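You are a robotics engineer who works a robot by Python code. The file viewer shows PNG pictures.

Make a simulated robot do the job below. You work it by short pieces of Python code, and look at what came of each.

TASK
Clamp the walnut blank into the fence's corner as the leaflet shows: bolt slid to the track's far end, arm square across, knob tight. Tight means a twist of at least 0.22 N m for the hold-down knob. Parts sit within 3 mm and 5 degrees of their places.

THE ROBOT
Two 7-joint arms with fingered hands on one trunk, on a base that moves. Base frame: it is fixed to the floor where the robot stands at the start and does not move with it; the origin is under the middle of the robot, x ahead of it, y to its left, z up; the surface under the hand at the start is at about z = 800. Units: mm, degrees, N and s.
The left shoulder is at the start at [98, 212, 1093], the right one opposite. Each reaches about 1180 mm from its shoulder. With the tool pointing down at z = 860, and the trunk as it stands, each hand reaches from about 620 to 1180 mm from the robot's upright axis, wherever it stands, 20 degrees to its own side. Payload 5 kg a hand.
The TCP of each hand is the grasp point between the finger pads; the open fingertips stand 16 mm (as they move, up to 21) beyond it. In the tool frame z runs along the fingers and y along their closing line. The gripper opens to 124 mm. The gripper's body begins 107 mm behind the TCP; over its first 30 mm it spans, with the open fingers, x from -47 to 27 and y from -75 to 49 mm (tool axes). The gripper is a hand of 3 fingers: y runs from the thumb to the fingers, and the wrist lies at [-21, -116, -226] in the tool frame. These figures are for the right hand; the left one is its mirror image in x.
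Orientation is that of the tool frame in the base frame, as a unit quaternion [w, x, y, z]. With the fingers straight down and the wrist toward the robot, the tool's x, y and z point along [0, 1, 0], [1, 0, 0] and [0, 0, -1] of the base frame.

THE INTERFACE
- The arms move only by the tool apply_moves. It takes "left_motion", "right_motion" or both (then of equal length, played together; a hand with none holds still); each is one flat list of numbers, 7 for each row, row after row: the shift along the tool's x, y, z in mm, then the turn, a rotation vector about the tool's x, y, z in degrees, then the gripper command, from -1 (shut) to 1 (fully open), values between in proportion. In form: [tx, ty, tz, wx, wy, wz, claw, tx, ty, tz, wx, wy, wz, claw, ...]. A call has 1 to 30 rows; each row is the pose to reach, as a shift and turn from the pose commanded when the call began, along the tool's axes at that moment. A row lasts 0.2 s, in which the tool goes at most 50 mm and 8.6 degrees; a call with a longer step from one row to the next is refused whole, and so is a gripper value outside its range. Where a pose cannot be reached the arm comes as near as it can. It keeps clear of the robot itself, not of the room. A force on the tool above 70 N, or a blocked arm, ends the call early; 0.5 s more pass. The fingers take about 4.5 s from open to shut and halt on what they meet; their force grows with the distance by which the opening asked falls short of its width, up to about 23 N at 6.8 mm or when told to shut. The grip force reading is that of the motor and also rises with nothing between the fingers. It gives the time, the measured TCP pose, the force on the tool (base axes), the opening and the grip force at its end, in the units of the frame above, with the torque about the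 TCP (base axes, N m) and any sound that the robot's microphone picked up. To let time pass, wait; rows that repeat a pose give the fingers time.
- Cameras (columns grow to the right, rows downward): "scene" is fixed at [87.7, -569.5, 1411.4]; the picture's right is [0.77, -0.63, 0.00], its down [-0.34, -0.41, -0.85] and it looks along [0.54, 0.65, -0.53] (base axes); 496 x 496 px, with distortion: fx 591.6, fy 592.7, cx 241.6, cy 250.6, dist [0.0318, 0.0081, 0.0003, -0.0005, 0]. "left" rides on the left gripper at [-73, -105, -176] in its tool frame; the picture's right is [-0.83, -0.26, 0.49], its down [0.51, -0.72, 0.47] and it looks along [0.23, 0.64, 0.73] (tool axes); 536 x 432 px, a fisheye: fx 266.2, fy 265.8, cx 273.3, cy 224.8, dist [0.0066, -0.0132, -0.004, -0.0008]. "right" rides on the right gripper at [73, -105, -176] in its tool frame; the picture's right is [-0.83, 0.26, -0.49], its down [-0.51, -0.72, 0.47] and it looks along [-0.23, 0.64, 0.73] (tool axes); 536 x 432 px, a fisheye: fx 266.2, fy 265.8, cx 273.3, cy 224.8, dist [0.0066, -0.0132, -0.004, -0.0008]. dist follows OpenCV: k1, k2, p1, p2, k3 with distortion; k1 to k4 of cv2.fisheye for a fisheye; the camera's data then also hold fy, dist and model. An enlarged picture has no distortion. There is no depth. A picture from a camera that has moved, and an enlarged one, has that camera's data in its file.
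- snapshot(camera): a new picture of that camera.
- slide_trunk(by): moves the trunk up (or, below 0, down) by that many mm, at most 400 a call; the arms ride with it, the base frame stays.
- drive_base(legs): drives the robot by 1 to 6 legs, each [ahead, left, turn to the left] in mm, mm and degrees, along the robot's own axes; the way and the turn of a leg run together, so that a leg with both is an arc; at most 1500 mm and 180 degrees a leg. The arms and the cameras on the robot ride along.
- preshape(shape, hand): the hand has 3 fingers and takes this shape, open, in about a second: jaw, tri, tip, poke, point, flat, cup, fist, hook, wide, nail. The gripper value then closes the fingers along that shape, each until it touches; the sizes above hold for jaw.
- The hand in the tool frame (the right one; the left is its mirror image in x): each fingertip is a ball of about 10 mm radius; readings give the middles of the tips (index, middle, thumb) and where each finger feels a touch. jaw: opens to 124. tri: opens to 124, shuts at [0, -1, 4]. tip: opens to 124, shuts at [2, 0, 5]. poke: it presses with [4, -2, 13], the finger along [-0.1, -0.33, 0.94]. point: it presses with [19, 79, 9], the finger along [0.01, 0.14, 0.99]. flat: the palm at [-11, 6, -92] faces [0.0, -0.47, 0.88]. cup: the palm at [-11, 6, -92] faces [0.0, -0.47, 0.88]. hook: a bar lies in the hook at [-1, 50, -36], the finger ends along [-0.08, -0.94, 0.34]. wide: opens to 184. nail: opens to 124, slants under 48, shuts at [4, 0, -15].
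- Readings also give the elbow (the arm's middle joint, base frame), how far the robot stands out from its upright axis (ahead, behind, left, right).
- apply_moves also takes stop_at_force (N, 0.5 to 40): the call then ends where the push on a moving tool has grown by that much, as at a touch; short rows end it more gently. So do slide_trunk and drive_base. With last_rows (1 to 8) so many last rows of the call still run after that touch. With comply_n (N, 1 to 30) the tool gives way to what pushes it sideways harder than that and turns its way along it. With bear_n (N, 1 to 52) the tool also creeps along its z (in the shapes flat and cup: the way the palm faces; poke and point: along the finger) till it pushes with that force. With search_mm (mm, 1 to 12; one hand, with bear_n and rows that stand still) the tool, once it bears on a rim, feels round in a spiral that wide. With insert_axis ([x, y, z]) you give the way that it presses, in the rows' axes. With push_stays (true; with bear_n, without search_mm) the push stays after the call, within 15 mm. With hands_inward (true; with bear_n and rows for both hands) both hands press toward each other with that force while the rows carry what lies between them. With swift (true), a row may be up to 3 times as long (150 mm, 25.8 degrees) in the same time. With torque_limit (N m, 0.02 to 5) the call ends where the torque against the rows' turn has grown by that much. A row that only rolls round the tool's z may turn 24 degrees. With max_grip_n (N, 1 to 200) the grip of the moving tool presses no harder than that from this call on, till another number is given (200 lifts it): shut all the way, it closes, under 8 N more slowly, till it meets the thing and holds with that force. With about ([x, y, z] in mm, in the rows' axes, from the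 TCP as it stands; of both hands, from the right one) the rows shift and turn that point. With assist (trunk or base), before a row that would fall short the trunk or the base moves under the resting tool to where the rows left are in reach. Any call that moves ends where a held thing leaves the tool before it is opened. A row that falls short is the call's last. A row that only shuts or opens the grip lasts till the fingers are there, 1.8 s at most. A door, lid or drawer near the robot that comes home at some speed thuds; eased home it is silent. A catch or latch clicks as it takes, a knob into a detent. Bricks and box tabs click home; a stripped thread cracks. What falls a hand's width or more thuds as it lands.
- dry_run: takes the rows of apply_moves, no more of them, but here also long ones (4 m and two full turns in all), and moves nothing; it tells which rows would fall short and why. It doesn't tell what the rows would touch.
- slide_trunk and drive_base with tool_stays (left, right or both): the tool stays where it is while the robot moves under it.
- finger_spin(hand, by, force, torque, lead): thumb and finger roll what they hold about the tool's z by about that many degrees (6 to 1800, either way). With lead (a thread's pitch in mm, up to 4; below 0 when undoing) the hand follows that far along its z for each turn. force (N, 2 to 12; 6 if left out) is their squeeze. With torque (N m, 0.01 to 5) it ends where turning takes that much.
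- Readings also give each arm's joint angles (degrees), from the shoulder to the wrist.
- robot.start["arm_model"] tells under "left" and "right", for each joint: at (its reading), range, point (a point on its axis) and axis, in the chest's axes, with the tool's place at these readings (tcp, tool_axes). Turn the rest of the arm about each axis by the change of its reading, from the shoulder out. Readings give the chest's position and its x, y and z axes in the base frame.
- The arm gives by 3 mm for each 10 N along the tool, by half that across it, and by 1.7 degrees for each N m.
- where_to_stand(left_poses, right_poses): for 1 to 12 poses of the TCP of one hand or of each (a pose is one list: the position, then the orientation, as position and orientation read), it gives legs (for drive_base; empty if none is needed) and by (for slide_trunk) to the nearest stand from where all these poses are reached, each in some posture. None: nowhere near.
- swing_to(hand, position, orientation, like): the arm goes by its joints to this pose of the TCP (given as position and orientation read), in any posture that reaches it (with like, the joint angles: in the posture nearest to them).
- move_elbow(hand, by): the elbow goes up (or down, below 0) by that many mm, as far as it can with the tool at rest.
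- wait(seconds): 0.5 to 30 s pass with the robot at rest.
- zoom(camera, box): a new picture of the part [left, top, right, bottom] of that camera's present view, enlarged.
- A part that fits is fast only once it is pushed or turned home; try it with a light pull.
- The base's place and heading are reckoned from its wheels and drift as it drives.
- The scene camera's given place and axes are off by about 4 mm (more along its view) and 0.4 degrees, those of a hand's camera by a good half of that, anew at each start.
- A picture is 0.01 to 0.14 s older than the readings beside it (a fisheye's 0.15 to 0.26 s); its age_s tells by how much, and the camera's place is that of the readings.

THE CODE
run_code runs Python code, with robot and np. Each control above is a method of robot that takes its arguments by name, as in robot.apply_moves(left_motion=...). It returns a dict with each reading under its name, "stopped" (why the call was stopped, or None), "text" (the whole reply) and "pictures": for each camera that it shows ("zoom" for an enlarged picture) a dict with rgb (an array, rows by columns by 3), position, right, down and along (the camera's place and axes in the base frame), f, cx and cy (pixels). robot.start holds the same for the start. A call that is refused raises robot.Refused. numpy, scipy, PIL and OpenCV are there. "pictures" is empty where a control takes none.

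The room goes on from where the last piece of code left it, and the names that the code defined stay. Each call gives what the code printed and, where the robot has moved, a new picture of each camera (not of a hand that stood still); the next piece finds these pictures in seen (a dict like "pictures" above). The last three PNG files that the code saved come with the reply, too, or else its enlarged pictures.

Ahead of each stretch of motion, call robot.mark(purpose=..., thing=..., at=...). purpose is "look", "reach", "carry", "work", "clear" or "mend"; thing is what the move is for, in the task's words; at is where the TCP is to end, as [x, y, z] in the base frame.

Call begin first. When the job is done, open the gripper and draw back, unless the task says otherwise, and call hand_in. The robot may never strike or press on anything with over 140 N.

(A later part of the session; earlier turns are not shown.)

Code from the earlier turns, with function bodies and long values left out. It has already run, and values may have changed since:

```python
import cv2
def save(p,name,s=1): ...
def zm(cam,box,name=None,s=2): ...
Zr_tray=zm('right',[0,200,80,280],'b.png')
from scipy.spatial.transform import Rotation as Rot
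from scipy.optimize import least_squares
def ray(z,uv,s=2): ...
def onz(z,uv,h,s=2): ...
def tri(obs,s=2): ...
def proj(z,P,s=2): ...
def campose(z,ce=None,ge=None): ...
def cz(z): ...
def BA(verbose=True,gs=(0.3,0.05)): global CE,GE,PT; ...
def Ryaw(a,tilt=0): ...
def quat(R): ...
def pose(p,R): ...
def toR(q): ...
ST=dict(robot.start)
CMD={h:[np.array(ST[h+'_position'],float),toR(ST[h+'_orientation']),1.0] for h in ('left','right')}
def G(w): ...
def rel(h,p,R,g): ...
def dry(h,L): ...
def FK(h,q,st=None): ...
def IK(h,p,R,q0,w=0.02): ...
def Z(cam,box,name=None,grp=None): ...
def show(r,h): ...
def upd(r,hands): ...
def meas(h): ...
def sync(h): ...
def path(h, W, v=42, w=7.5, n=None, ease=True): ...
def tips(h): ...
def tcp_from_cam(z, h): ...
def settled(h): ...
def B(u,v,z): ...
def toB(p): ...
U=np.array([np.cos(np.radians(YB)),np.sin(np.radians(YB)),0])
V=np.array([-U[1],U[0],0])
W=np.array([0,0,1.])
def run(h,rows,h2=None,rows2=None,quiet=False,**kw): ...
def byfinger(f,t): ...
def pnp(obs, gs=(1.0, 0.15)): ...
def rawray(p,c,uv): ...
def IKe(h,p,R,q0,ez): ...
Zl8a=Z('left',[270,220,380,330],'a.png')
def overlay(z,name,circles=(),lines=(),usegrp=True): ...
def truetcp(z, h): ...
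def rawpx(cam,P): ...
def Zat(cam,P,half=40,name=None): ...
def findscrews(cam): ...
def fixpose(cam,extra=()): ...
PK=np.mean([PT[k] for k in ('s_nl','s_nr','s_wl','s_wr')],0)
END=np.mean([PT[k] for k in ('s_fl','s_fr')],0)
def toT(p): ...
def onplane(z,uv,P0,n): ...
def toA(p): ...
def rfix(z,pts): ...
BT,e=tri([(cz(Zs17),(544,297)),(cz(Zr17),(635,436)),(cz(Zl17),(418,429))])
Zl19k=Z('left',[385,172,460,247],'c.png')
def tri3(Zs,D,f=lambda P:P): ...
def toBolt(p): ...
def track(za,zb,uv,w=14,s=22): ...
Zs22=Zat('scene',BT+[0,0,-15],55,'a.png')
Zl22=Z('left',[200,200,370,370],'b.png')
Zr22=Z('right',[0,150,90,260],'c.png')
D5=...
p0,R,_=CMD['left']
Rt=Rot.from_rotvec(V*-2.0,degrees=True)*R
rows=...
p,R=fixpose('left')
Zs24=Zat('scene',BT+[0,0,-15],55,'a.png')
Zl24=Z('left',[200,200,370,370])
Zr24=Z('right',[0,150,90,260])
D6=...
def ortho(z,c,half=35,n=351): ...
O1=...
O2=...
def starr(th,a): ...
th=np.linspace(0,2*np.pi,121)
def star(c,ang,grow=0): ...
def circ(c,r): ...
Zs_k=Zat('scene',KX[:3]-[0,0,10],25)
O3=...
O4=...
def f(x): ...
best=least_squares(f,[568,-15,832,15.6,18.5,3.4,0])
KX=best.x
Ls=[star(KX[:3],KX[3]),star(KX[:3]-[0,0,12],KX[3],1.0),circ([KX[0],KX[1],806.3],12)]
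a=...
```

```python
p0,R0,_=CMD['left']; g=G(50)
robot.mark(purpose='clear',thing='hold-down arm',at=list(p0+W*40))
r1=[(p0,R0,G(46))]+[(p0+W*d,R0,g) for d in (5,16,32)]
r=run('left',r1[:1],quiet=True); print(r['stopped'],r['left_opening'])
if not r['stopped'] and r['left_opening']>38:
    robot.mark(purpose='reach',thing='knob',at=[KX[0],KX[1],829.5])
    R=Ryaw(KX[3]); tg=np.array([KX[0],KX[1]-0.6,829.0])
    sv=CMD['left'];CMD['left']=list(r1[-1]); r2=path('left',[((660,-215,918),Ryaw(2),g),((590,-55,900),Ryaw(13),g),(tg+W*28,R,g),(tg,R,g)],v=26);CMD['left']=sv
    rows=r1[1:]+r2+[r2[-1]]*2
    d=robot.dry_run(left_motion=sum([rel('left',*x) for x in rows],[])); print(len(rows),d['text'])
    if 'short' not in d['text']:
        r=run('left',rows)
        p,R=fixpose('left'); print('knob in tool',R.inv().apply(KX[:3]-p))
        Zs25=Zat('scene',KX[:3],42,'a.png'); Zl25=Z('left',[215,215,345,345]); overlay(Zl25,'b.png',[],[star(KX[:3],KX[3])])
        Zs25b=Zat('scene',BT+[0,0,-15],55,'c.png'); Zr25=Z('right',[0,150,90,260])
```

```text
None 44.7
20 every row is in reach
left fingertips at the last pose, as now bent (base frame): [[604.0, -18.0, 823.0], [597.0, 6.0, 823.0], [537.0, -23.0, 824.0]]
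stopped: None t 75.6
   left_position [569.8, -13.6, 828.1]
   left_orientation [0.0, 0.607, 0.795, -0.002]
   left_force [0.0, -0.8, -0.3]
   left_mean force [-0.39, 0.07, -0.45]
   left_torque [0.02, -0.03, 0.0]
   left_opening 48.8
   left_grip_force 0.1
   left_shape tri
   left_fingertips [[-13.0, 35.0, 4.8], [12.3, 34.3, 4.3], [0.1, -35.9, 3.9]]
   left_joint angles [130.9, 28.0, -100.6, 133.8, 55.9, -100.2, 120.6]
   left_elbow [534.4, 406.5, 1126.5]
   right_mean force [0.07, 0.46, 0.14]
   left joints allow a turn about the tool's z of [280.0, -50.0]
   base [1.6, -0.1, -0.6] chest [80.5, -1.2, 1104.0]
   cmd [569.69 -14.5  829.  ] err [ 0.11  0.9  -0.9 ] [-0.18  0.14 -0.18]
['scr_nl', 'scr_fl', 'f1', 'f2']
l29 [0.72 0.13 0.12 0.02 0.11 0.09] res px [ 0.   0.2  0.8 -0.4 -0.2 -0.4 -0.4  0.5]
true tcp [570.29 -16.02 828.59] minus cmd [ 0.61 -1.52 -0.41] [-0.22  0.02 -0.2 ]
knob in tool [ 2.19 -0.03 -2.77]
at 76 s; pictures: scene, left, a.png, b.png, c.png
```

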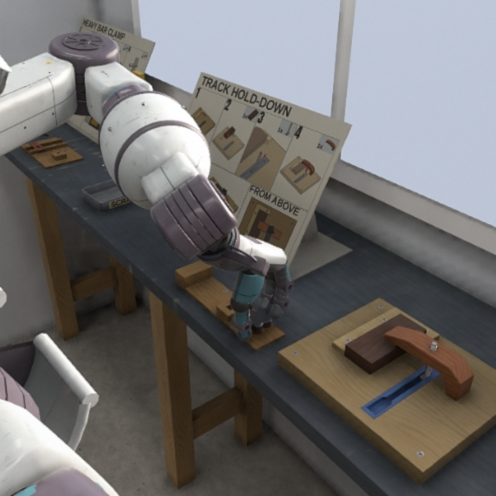

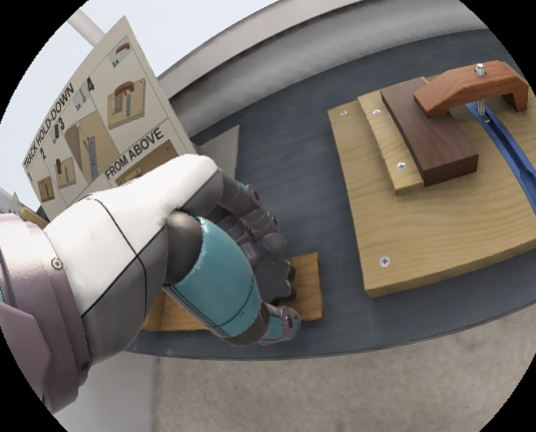

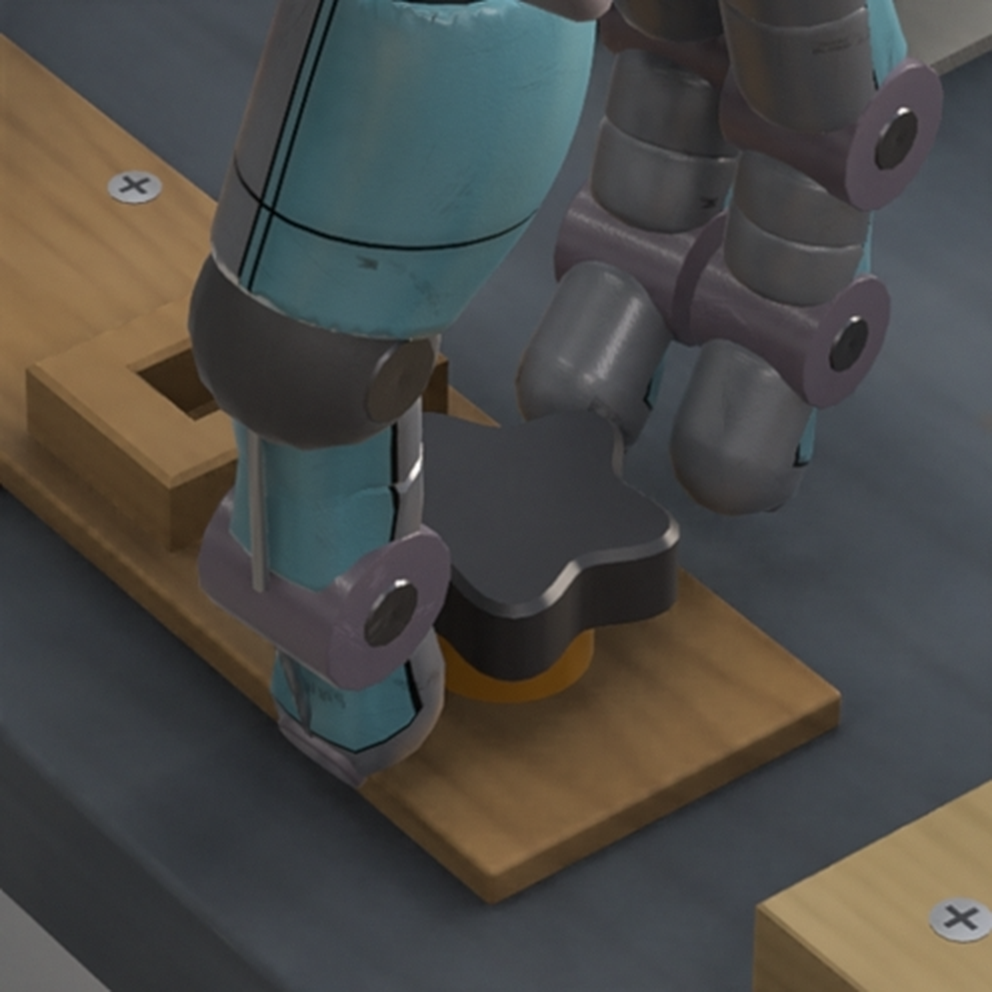

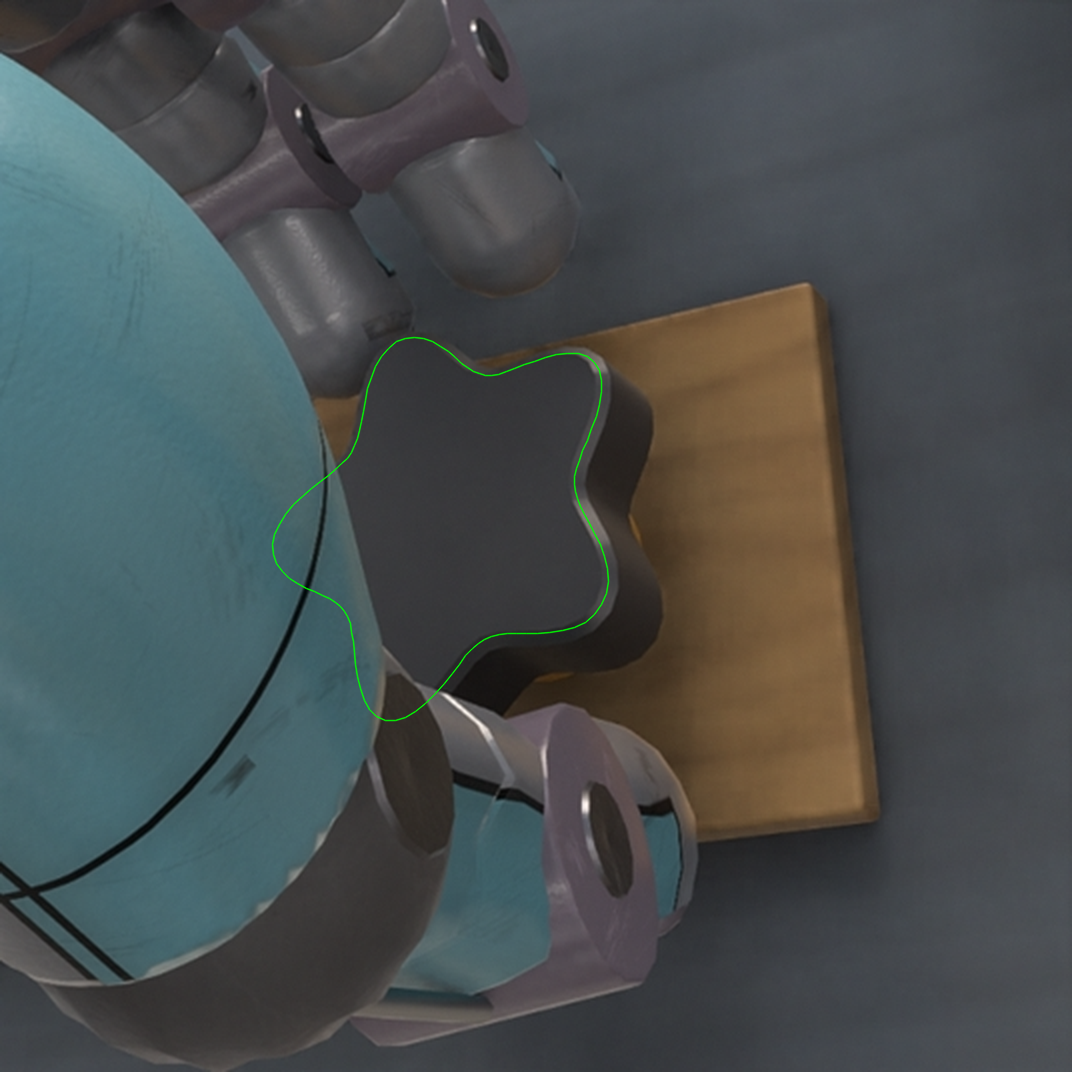

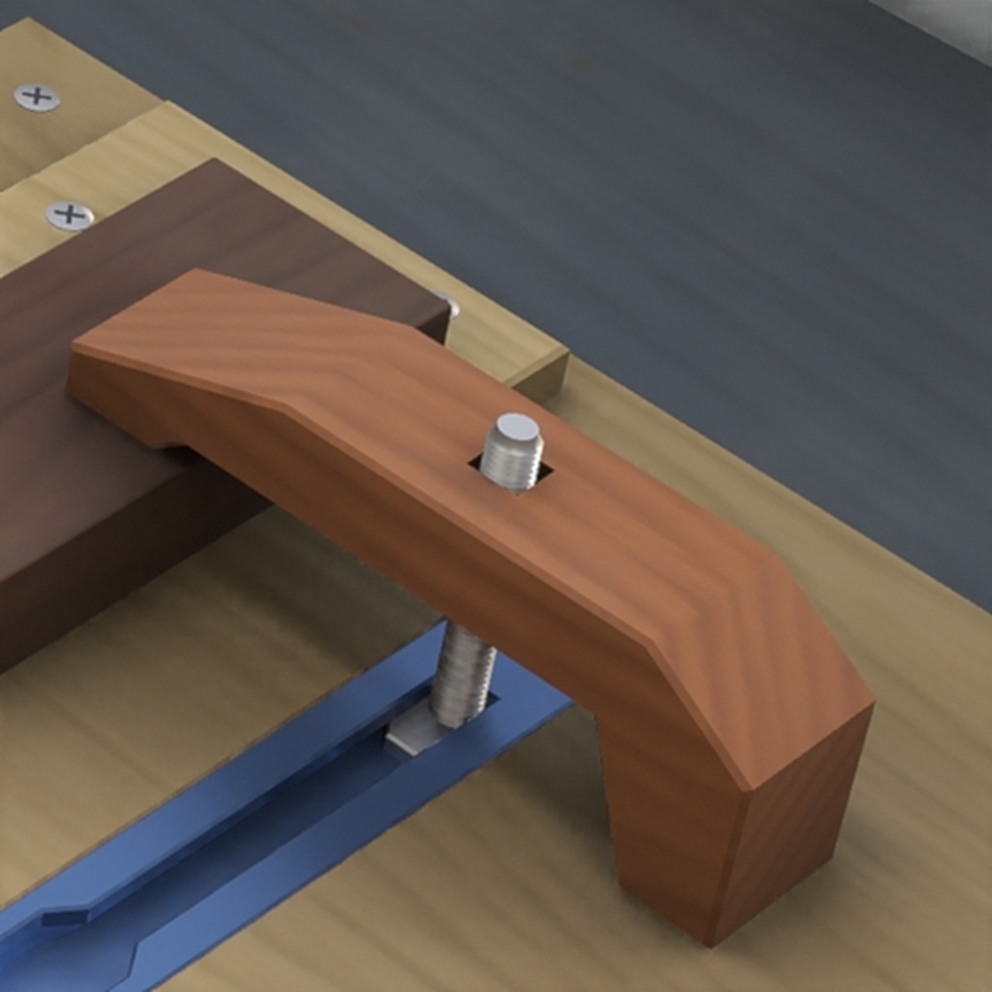

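```python
rfix(Zr25,{k:track(Zr22,Zr25,uv) for k,uv in dict(f2=(331,205),s_ml=(130,930),s_wr=(162,1002),s_mr=(189,958)).items()})
Zl25b=Zat('left',BT-W*10,35,'c.png')
p0,R,_=CMD['left']; p=p0+R.apply([2.2,0,-0.8])
robot.mark(purpose='reach',thing='knob',at=list(p))
r=run('left',[(p,R,G(46)),(p,R,-1),(p,R,-1),(p,R,-1)],max_grip_n=7)
pK,RK=fixpose('left'); print('knob in tool',RK.inv().apply(KX[:3]-pK))
Zs26=Zat('scene',KX[:3],42); Zl26=Z('left',[215,215,345,345]); 
Ls=[star(KX[:3],KX[3]),circ([KX[0],KX[1],806.3],12)]
overlay(Zs26,'a.png',[],Ls);overlay(Zl26,'b.png',[],Ls)
```

```text
r29 [-0.21 -0.32  0.09 -0.06  0.03 -0.01] res px [ 0.7  0.3 -0.7 -0.4 -0.3 -0.1 -0.1  0.6 -0.6 -0.4  1.1  1.  -0.6 -0.6  0.9  0.3]
stopped: None t 78.0
   left_position [567.9, -11.9, 829.8]
   left_orientation [0.001, 0.607, 0.795, -0.001]
   left_force [0.0, 0.1, 1.0]
   left_mean force [0.0, 0.12, 0.11]
   left_torque [0.04, 0.04, -0.02]
   left_opening 28.0
   left_grip_force 5.7
   left_shape tri
   left_fingertips [[-12.0, 24.0, 4.0], [12.0, 22.7, 5.5], [-0.1, -26.0, 3.4]]
   left_touch [[-6.7, 17.8, 5.1], [6.7, 18.1, 5.1], [-0.7, -17.3, 4.7]]
   left_joint angles [131.0, 28.3, -100.5, 134.1, 55.9, -100.3, 120.6]
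   left_elbow [531.9, 408.8, 1125.0]
   right_mean force [-0.13, -0.04, 0.06]
   left joints allow a turn about the tool's z of [280.0, -50.0]
   base [1.6, -0.1, -0.6] chest [80.5, -1.3, 1104.0]
   cmd [569.1  -12.38 829.8 ] err [-1.2   0.48  0.  ] [-0.16 -0.02 -0.18]
['scr_nl', 'scr_fl', 'f1', 'f2']
l30 [0.69 0.04 0.38 0.06 0.13 0.11] res px [ 0.1  0.2  1.  -0.5 -0.4 -0.2 -0.5  0.4]
true tcp [569.13 -13.7  829.7 ] minus cmd [ 0.03 -1.32 -0.1 ] [-0.22 -0.01 -0.19]
knob in tool [-0.35  0.48 -1.66]
at 78 s; pictures: scene, left, t.png, a.png, b.png
```

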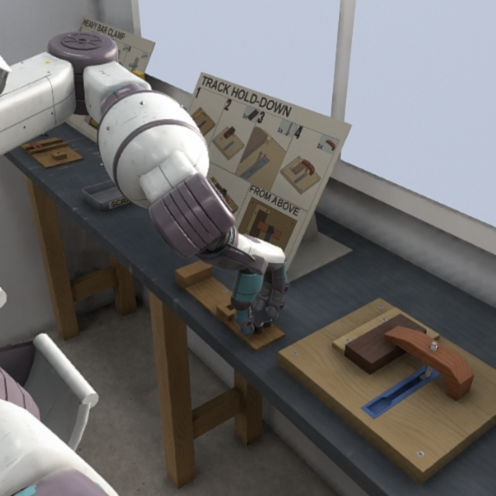

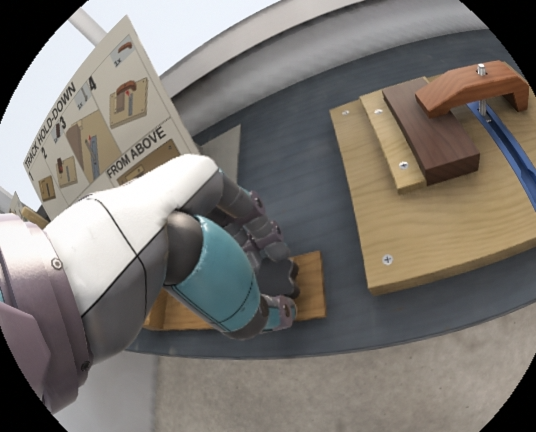

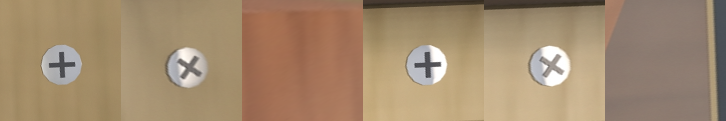

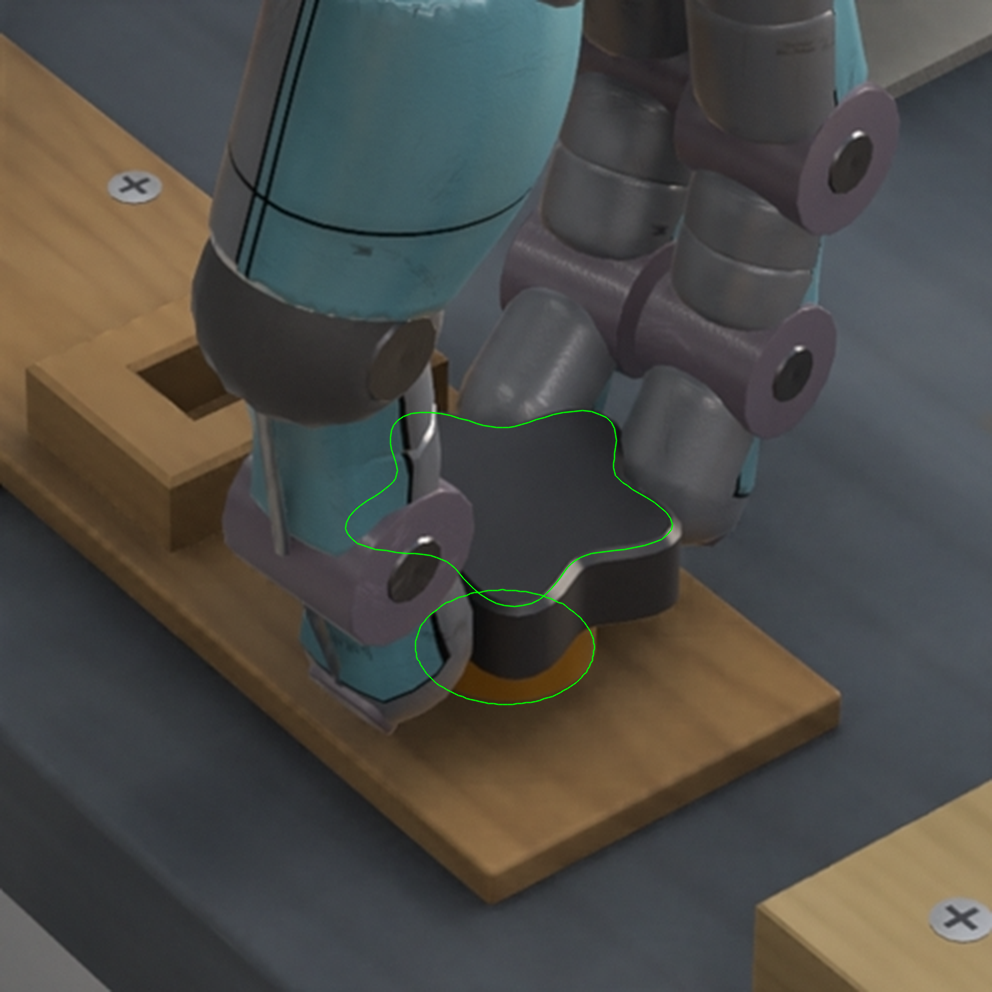

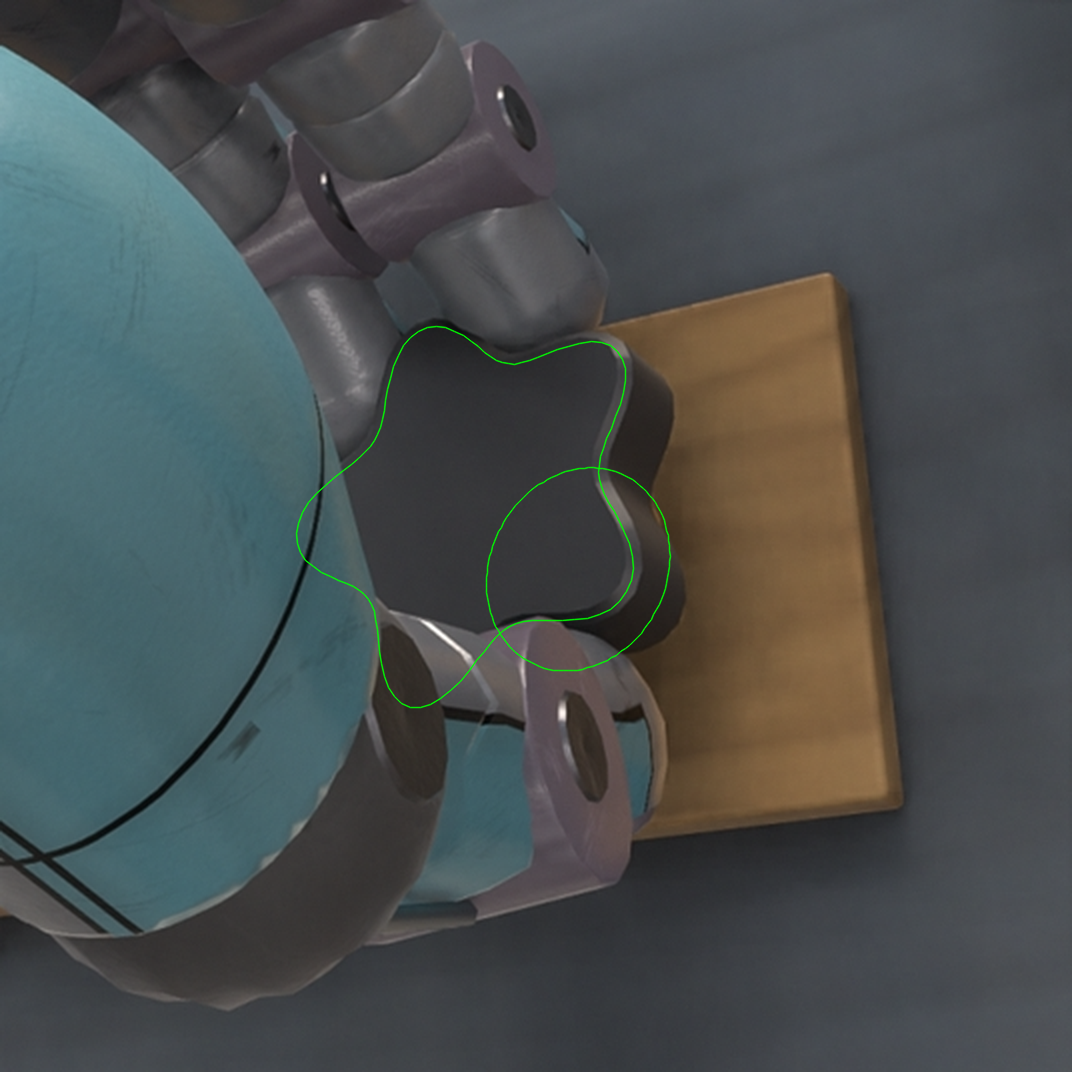

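```python
KT=np.array([-0.4,0.8,-1.66])
BT2=BT+U*0.3+V*0.1; BT2[2]=878.3
p0,R0,_=CMD['left']; Y0=18.; R=Ryaw(Y0)
tg=np.array([BT2[0],BT2[1],905.7])-R.apply([KT[0],KT[1],0])
robot.mark(purpose='carry',thing='knob',at=[tg[0],tg[1],900])
r1=[(p0+W*d,R0,-1) for d in (4,13,28)]
sv=CMD['left'];CMD['left']=list(r1[-1]); r2=path('left',[((580,-40,900),R0,-1),((635,-160,930),R,-1),((672,-243,922),R,-1),(tg,R,-1)],v=28);CMD['left']=sv
rows=r1+r2+[r2[-1]]*3
d=robot.dry_run(left_motion=sum([rel('left',*x) for x in rows],[])); print(len(rows),d['text'])
dry('left',[(tg,R)]+[(tg-W*6,Ryaw(Y0-a)) for a in (0,54,108,162,216)])
if 'short' not in d['text']:
    r=run('left',rows)
    p,R=fixpose('left'); kc=p+R.apply(KT); print('knob',toBolt(kc))
    Zs27=Zat('scene',BT+[0,0,10],40); Zl27=Z('left',[215,215,345,345]); Zr27=Z('right',[0,150,90,260])
    rfix(Zr27,{k:track(Zr22,Zr27,uv) for k,uv in dict(s_ml=(130,930),s_wr=(162,1002),s_mr=(189,958)).items()})
    Ls=[star(kc,Y0),circ(kc-W*25.1,12),[BT2+W*29,BT2-W*8]]
    overlay(Zs27,'a.png',[],Ls);overlay(Zl27,'b.png',[],Ls);overlay(Zr27,'c.png',[],Ls)
```

```text
19 every row is in reach
left fingertips at the last pose, as now bent (base frame): [[704.0, -257.0, 900.0], [696.0, -234.0, 900.0], [653.0, -261.0, 901.0]]
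left left hand would fall short: row 6 (row 6: joint 2, 7 at its end (1 is at the shoulder); short by 2.0 mm and 52.0 degrees; another posture of the arm reaches the last pose; with assist the robot looks for a place from which the rows are in reach)
left fingertips at the last pose, as now bent (base frame): [[658.0, -234.0, 894.0], [652.0, -257.0, 894.0], [702.0, -261.0, 895.0]]
stopped: None t 81.9
   left_position [677.5, -253.7, 903.8]
   left_orientation [0.001, 0.588, 0.809, 0.0]
   left_force [-0.1, 0.2, 0.4]
   left_mean force [0.11, -0.17, -0.6]
   left_torque [0.03, 0.03, 0.01]
   left_opening 28.1
   left_grip_force 7.6
   left_shape tri
   left_fingertips [[-12.0, 24.0, 4.0], [13.1, 22.9, 4.8], [-0.1, -26.0, 3.4]]
   left_touch [[-7.0, 16.6, 4.9], [8.4, 16.7, 5.1], [0.0, -16.8, 3.5]]
   left_joint angles [136.8, -0.6, -97.0, 96.3, 66.5, -97.0, 113.7]
   left_elbow [565.9, 170.3, 1183.7]
   right_mean force [0.32, 0.09, -0.17]
   left joints allow a turn about the tool's z of [260.0, -80.0]
   base [1.6, -0.1, -0.6] chest [80.3, 0.1, 1108.3]
   cmd [ 677.41 -253.57  905.7 ] err [ 0.09 -0.13 -1.9 ] [-0.07 -0.09 -0.02]
['scr_nl', 'scr_nr', 'scr_fr', 'f1']
l31 [ 0.21 -0.37  0.43 -0.03  0.06 -0.07] res px [-0.4 -0.3  1.   0.6 -1.6  0.4  0.9 -0.9]
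true tcp [ 677.35 -254.8   903.67] minus cmd [-0.06 -1.24 -2.03] [-0.18  0.06 -0.1 ]
knob [ 0.3  -1.13 26.85]
r31 [-0.18 -0.19  0.15 -0.   -0.02  0.02] res px [-1.9 -0.1  0.3 -0.8  1.6 -0.1  0.3  0.3  0.5  1.3 -0.2  0. ]
at 82 s; pictures: scene, left, a.png, b.png, c.png
```

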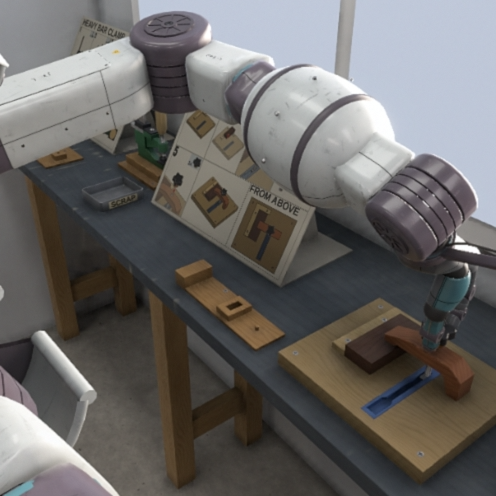

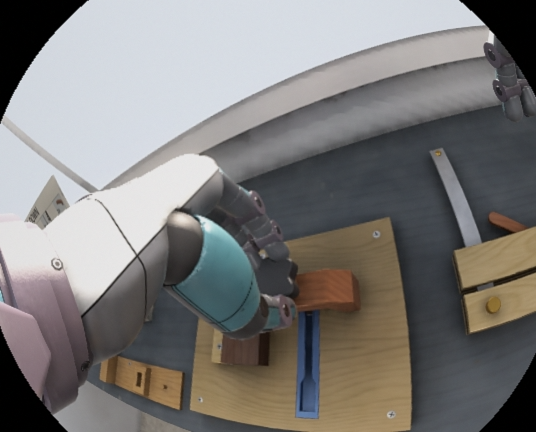

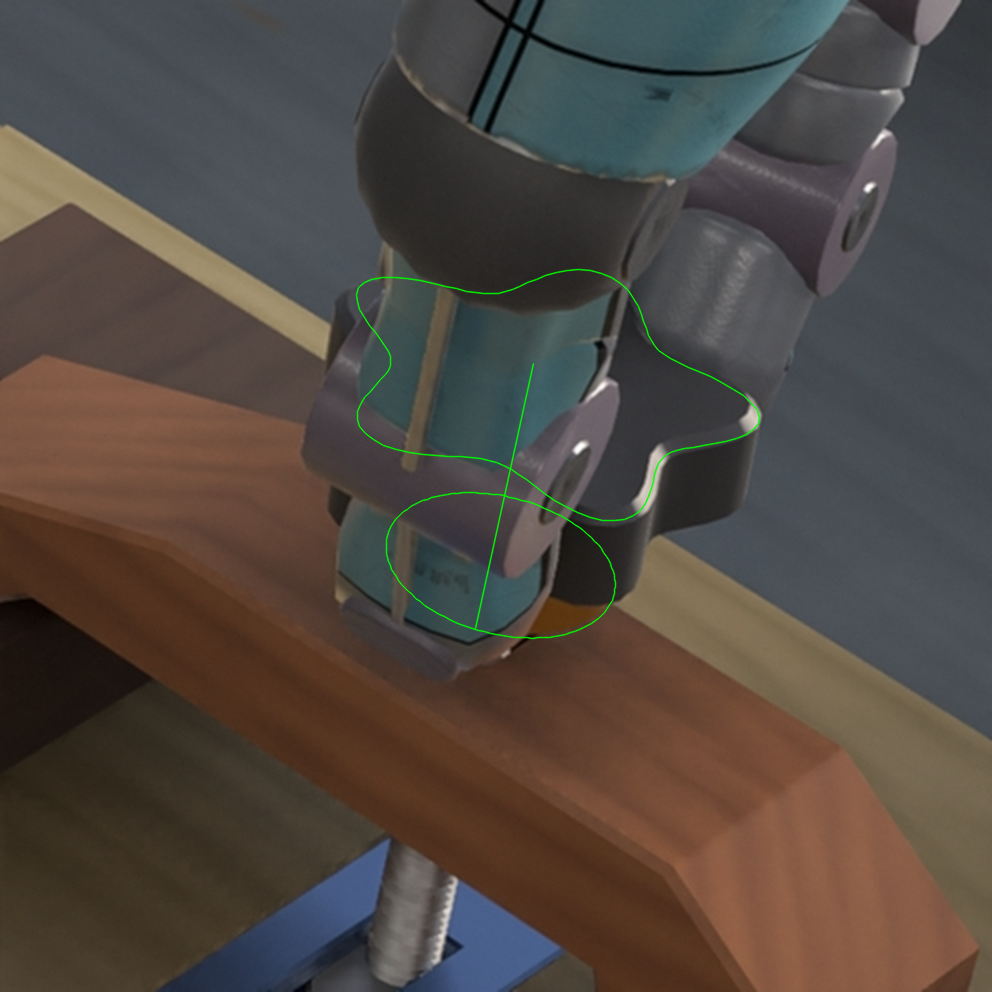

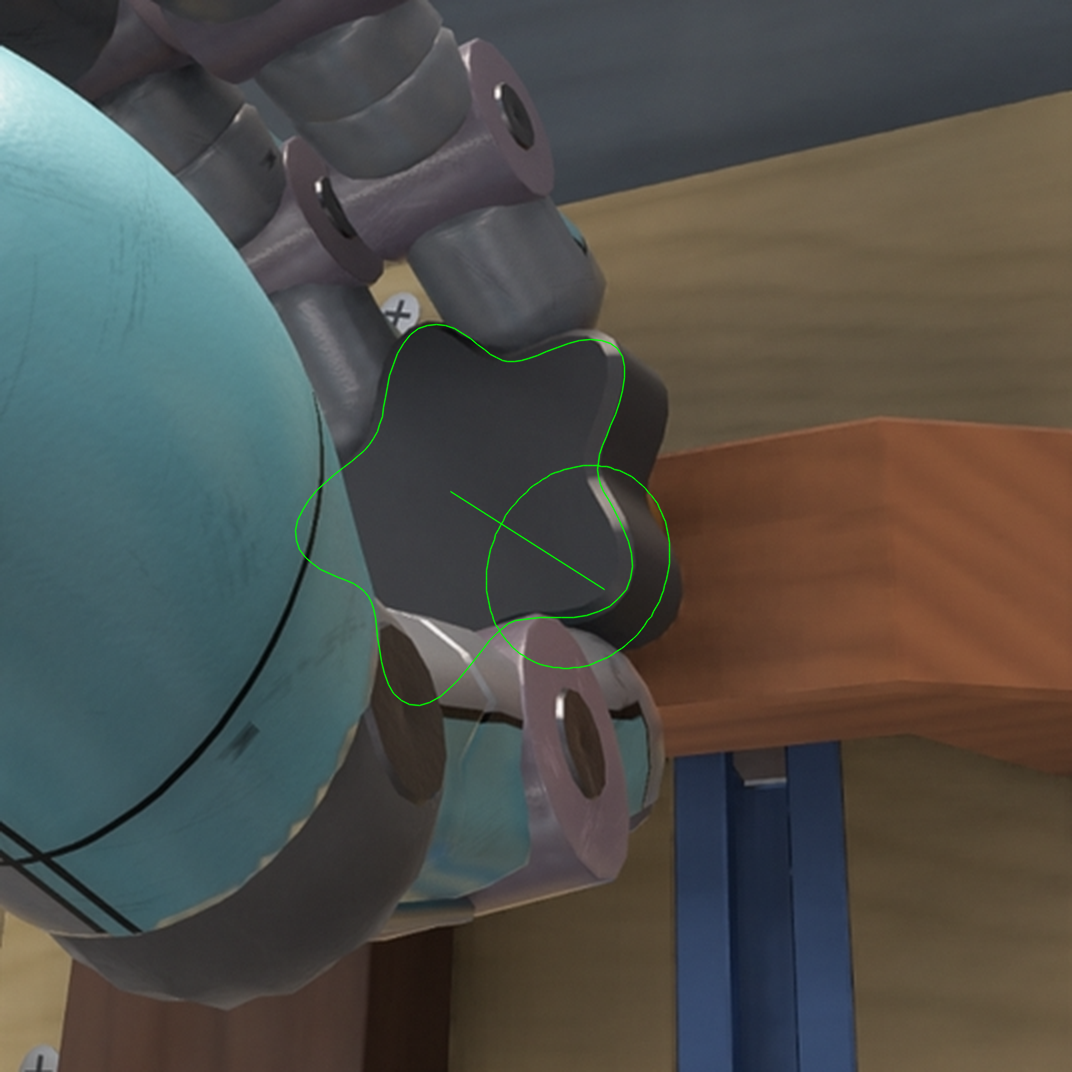

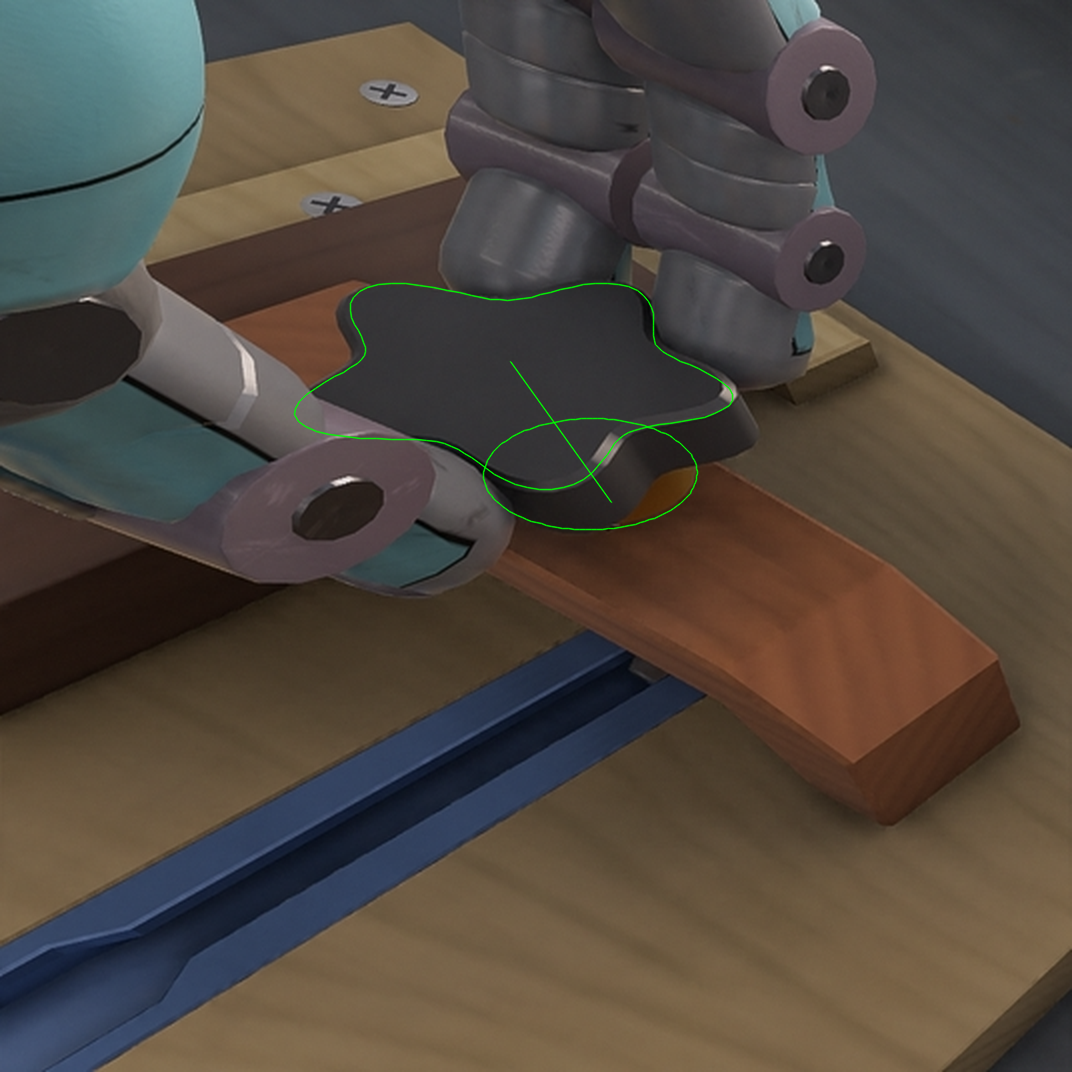

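```python
KT=np.array([0.1,0.8,-1.66])
p0,R,_=CMD['left']; p1=p0+V*0.75
robot.mark(purpose='carry',thing='knob',at=list(p1-W*5))
rows=[(p1-W*d,R,-1) for d in (0.5,1.5,2.5,3.3,4.1,4.9,5.7,6.5,7.3,8.1)]
r=run('left',rows,stop_at_force=2.5)
def knobview(ang=None,pics=True):
    global Zs,Zl,Zr,pT,RT
    pT,RT=fixpose('left'); kc=pT+RT.apply(KT); print('knob by tool',toBolt(kc))
    y=RT.apply([0,1,0]); ang=np.degrees(np.arctan2(y[1],y[0])) if ang is None else ang
    Zs=Zat('scene',BT+[0,0,-15],55); Zl=Z('left',[215,215,345,345]); Zr=Z('right',[0,150,90,260])
    rfix(Zr,{k:track(Zr22,Zr,uv) for k,uv in dict(s_ml=(130,930),s_wr=(162,1002),s_mr=(189,958)).items()})
    Ls=[star(kc,ang),circ(kc-W*25.1,12),[BT2+W*29,BT2-W*8]]
    overlay(Zs,'a.png',[],Ls);overlay(Zl,'b.png',[],Ls);overlay(Zr,'c.png',[],Ls)
knobview()
d=robot.dry_run(left_motion=sum([[0,0,0,0,0,a,-1] for a in range(12,217,12)],[])); print(d['text'])
```

```text
stopped: stopped in row 10 (left hand): the force on the tool changed by as much as was asked; the commanded pose now lies on the row's line, as far along as the tool got t 84.4
   left_position [677.6, -251.1, 900.4]
   left_orientation [0.001, 0.588, 0.809, 0.0]
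   left_force [-0.6, -0.1, 0.2]
   left_torque [-0.02, 0.05, 0.0]
   left_opening 27.0
   left_grip_force 7.3
   left_shape tri
   left_fingertips [[-11.5, 22.8, 3.7], [13.1, 22.9, 4.8], [1.1, -26.4, 3.7]]
   left_touch [[-7.5, 16.7, 3.5], [7.7, 16.2, 5.4], [1.2, -17.2, 3.3]]
   left_joint angles [136.4, -0.4, -97.1, 96.5, 66.2, -96.9, 113.8]
   left_elbow [568.4, 173.0, 1181.5]
   left joints allow a turn about the tool's z of [260.0, -80.0]
   stopped in row 10 (left hand) the force on the tool changed by as much as was asked; the commanded pose now lies on the row's line, as far along as the tool got
   base [1.6, -0.1, -0.6] chest [80.2, 0.1, 1108.3]
   cmd [ 677.44 -252.82  900.4 ] err [0.16 1.72 0.  ] [-0.07 -0.09 -0.02]
['scr_nl', 'scr_nr', 'scr_fr', 'f1']
l32 [ 0.87  0.    1.06 -0.01  0.16 -0.08] res px [-0.6 -0.6  0.9  0.6 -1.5  0.3  1.2 -0.4]
true tcp [ 677.23 -253.29  899.17] minus cmd [-0.21 -0.47 -1.23] [-0.24  0.14 -0.11]
knob by tool [-0.06  0.85 22.35]
r32 [-0.18 -0.05  0.28  0.   -0.01  0.02] res px [-1.5 -0.8 -0.2 -0.5  2.1  0.3  0.   0.1  0.2  1.3 -0.3  0. ]
every row is in reach
left fingertips at the last pose, as now bent (base frame): [[659.0, -233.0, 896.0], [652.0, -257.0, 895.0], [702.0, -261.0, 896.0]]
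at 84 s; pictures: scene, left, a.png, b.png, c.png
```

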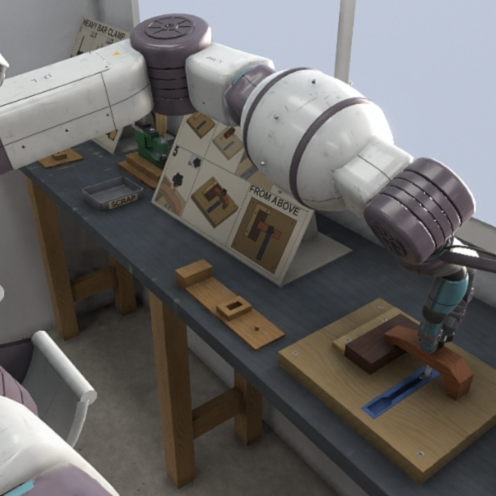

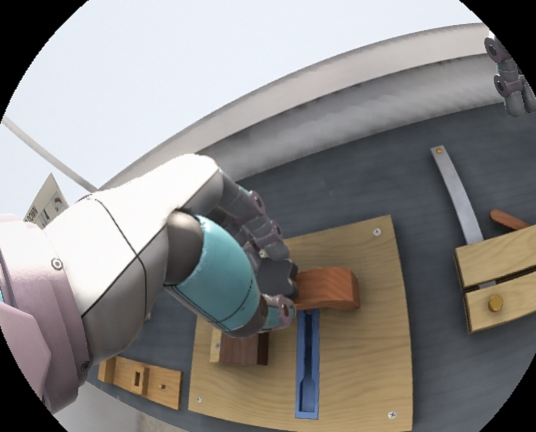

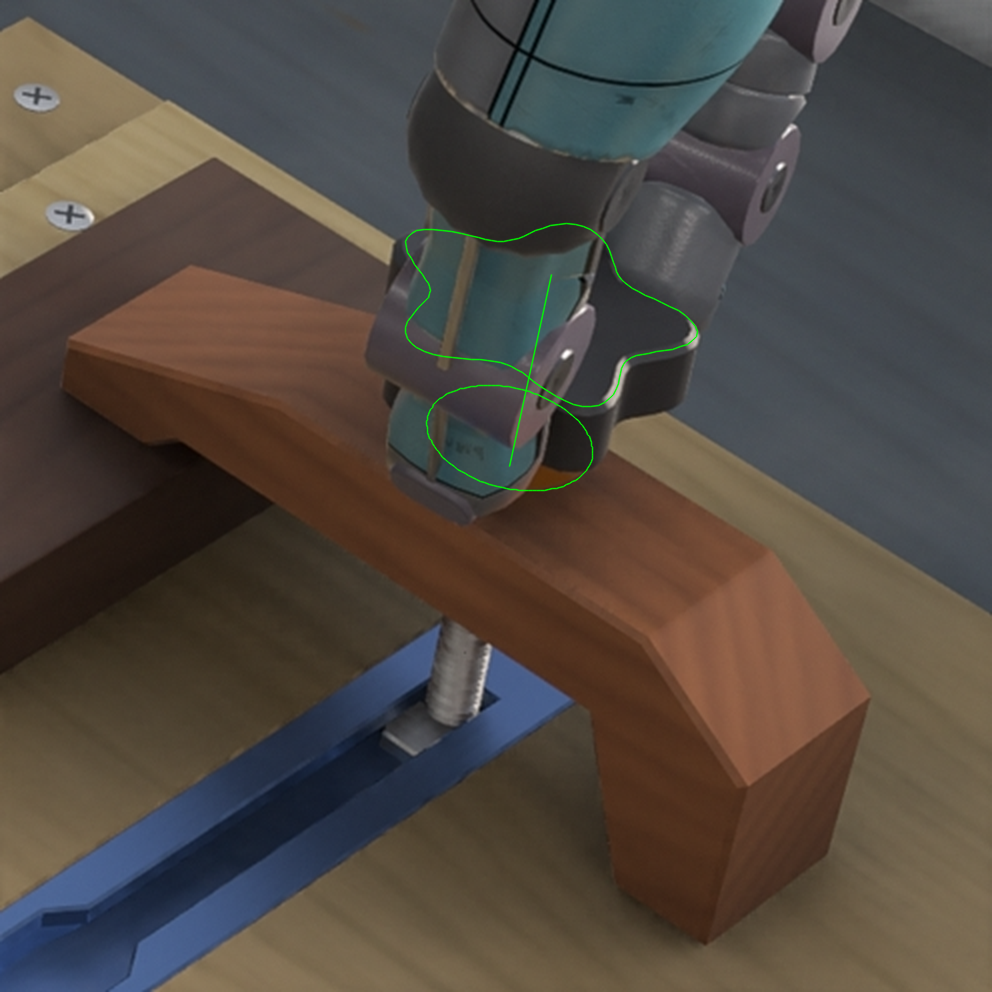

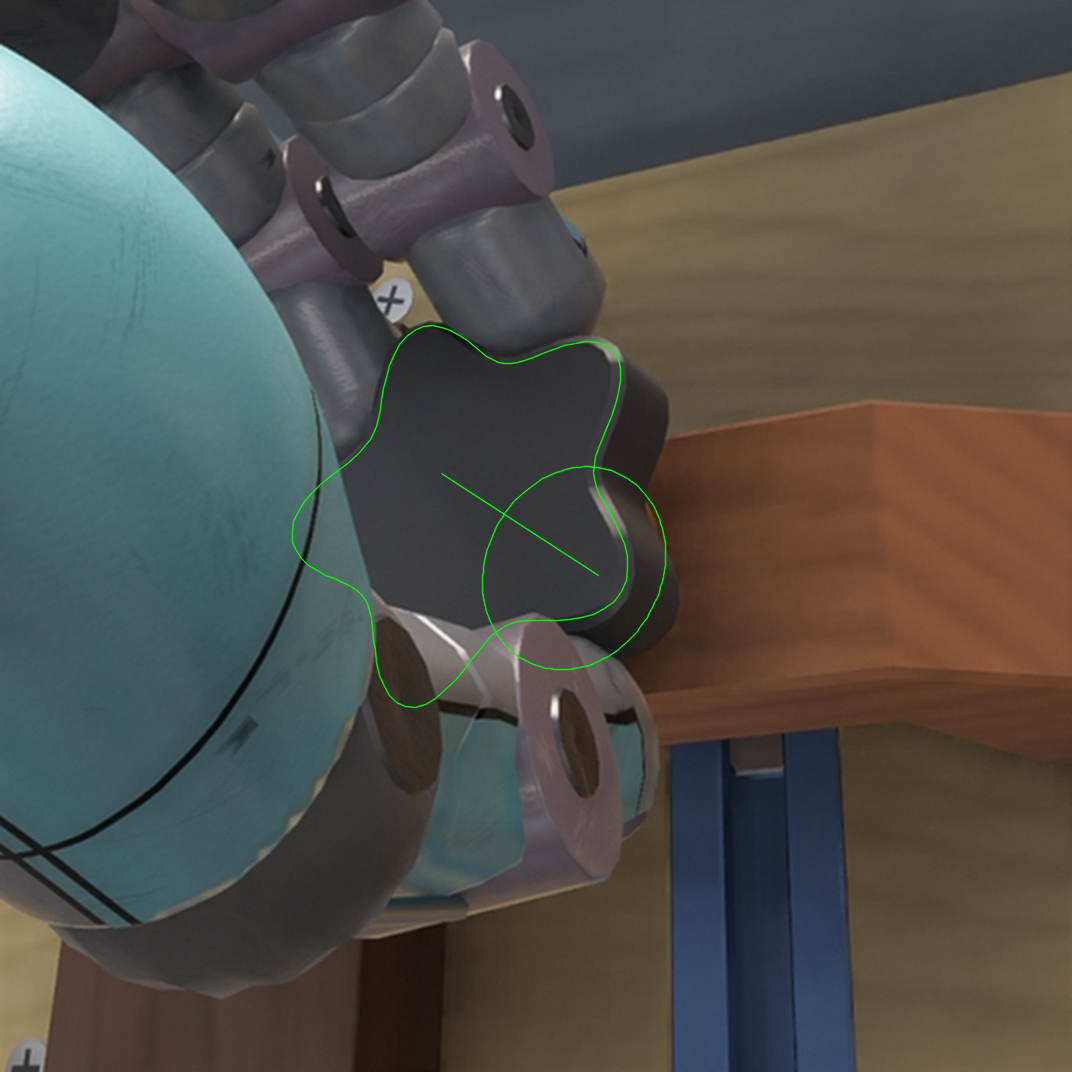

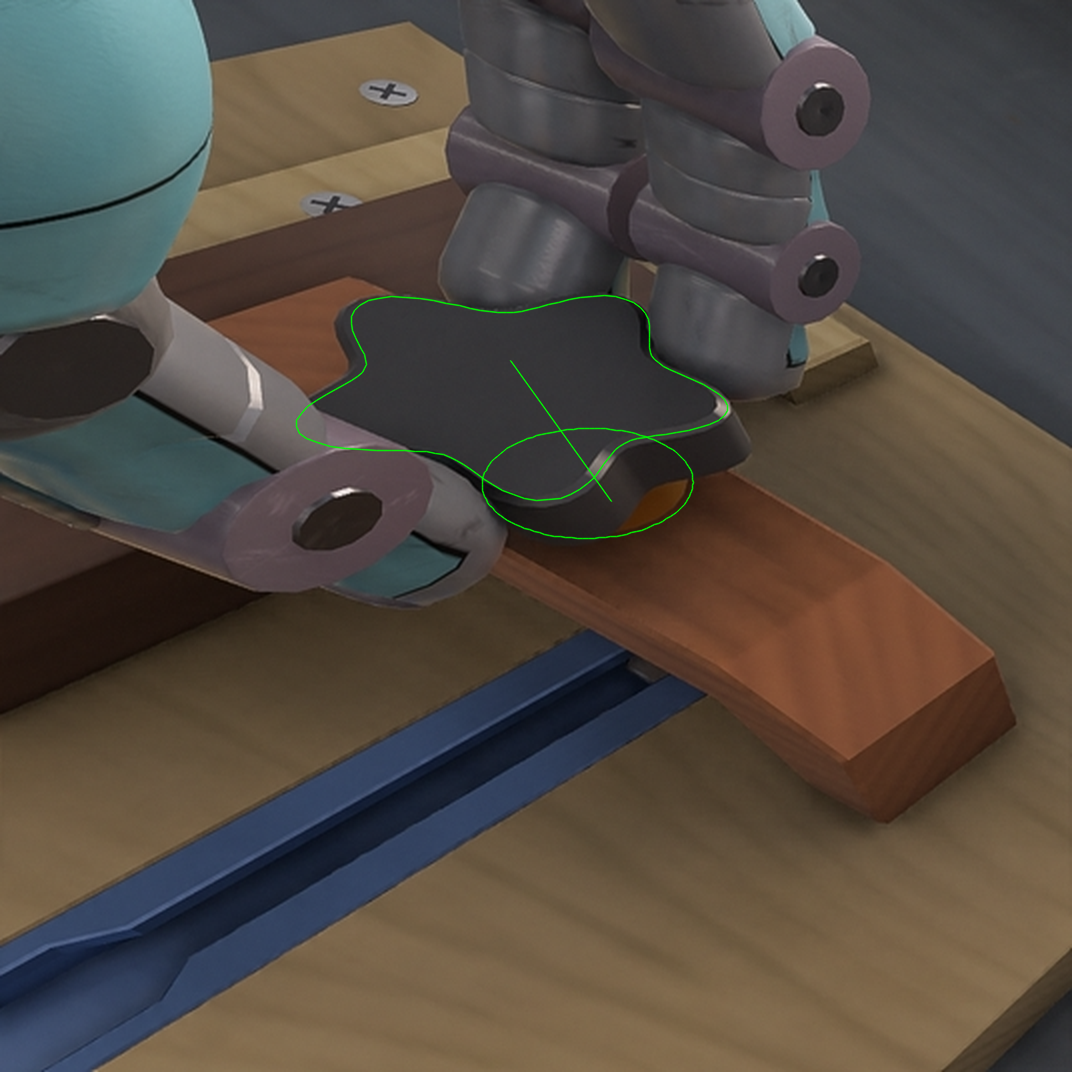

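```python
def raw(h,rows,**kw):
    r=robot.apply_moves(**{h+'_motion':[float(a) for x in rows for a in x]},**kw); upd(r,[h])
    p0,R0,_=CMD[h]; x=rows[-1]
    CMD[h]=[p0+R0.apply(x[:3]),R0*Rot.from_rotvec(x[3:6],degrees=True),x[6]]
    if r['stopped']: sync(h)
    return r
def strokerows(angs,shift,g,lead=0,ax=(0.3,0.7)):
    # turn about the knob's axis; shift (tool axes) is taken up over the first rows
    out=[];a0=np.array([ax[0],ax[1],0.])
    for i,a in enumerate(angs):
        t=a0-Rot.from_euler('z',a,degrees=True).apply(a0)+np.asarray(shift)*min(1,(i+1)/2)+[0,0,lead*a/360]
        out.append(list(t)+[0,0,a,g])
    return out
p0,R0,_=CMD['left']
robot.mark(purpose='work',thing='knob',at=list(p0-W*1))
angs=[3]+list(np.linspace(11,212,25))+[216,216,216]
r=raw('left',strokerows(angs,R0.inv().apply(U*0.5-V*0.8),-1),bear_n=2.5,torque_limit=0.15); show(r,'left'); print(CMD['left'][0])
def fixpose(cam,extra=()):
    ob=findscrews(cam); o=[(z,uv,PT[k]) for k,z,uv in ob]+list(extra); print([a[0] for a in ob])
    if not o: return settled(cam)
    pnp(o,gs=(0.9,0.12)); p,R=truetcp(o[0][0],cam); print('true tcp',p,'minus cmd',p-CMD[cam][0],(R*CMD[cam][1].inv()).as_rotvec(degrees=True)); return p,R
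knobview()
```

```text
stopped: None t 90.4
   left_position [678.7, -252.1, 899.8]
   left_orientation [0.0, -0.588, 0.809, 0.001]
   left_force [-1.0, -0.3, 0.6]
   left_mean force [-0.89, 0.22, 1.84]
   left_torque [-0.03, 0.05, 0.05]
   left_opening 29.0
   left_grip_force 7.0
   left_shape tri
   left_fingertips [[-11.5, 22.8, 3.7], [13.1, 22.9, 4.8], [1.1, -26.4, 3.7]]
   left_touch [[-8.5, 16.2, 3.8], [7.8, 16.9, 4.9], [1.1, -17.1, 3.2]]
   left_joint angles [127.1, -12.6, -88.5, 51.1, 119.2, -116.4, -126.8]
   left_elbow [556.5, 73.3, 1107.6]
   right_mean force [-0.09, 0.18, 0.05]
   left joints allow a turn about the tool's z of [40.0, -300.0]
   base [1.6, -0.1, -0.6] chest [80.2, 0.2, 1108.3]
[ 679.24 -253.06  900.4 ]
['scr_nl', 'scr_fl', 'scr_fr', 'f1', 'f2', 'f3']
l33 [-0.85  2.19  0.69  0.13  0.05  0.09] res px [ 0.7 -1.2 -1.4 -0.9  0.4  0.4  1.4  0.4  0.7 -0.  -1.2  1.3]
true tcp [ 680.36 -252.43  897.96] minus cmd [ 1.12  0.64 -2.44] [-0.03  0.08  0.05]
knob by tool [ 1.52  1.57 21.14]
r33 [ 0.   -0.05 -0.32 -0.01 -0.03 -0.01] res px [-0.9 -0.5  0.2 -0.4  0.3  0.5  0.6  0.1  0.6  0.9 -0.2 -0.1]
at 90 s; pictures: scene, left, a.png, b.png, c.png
```

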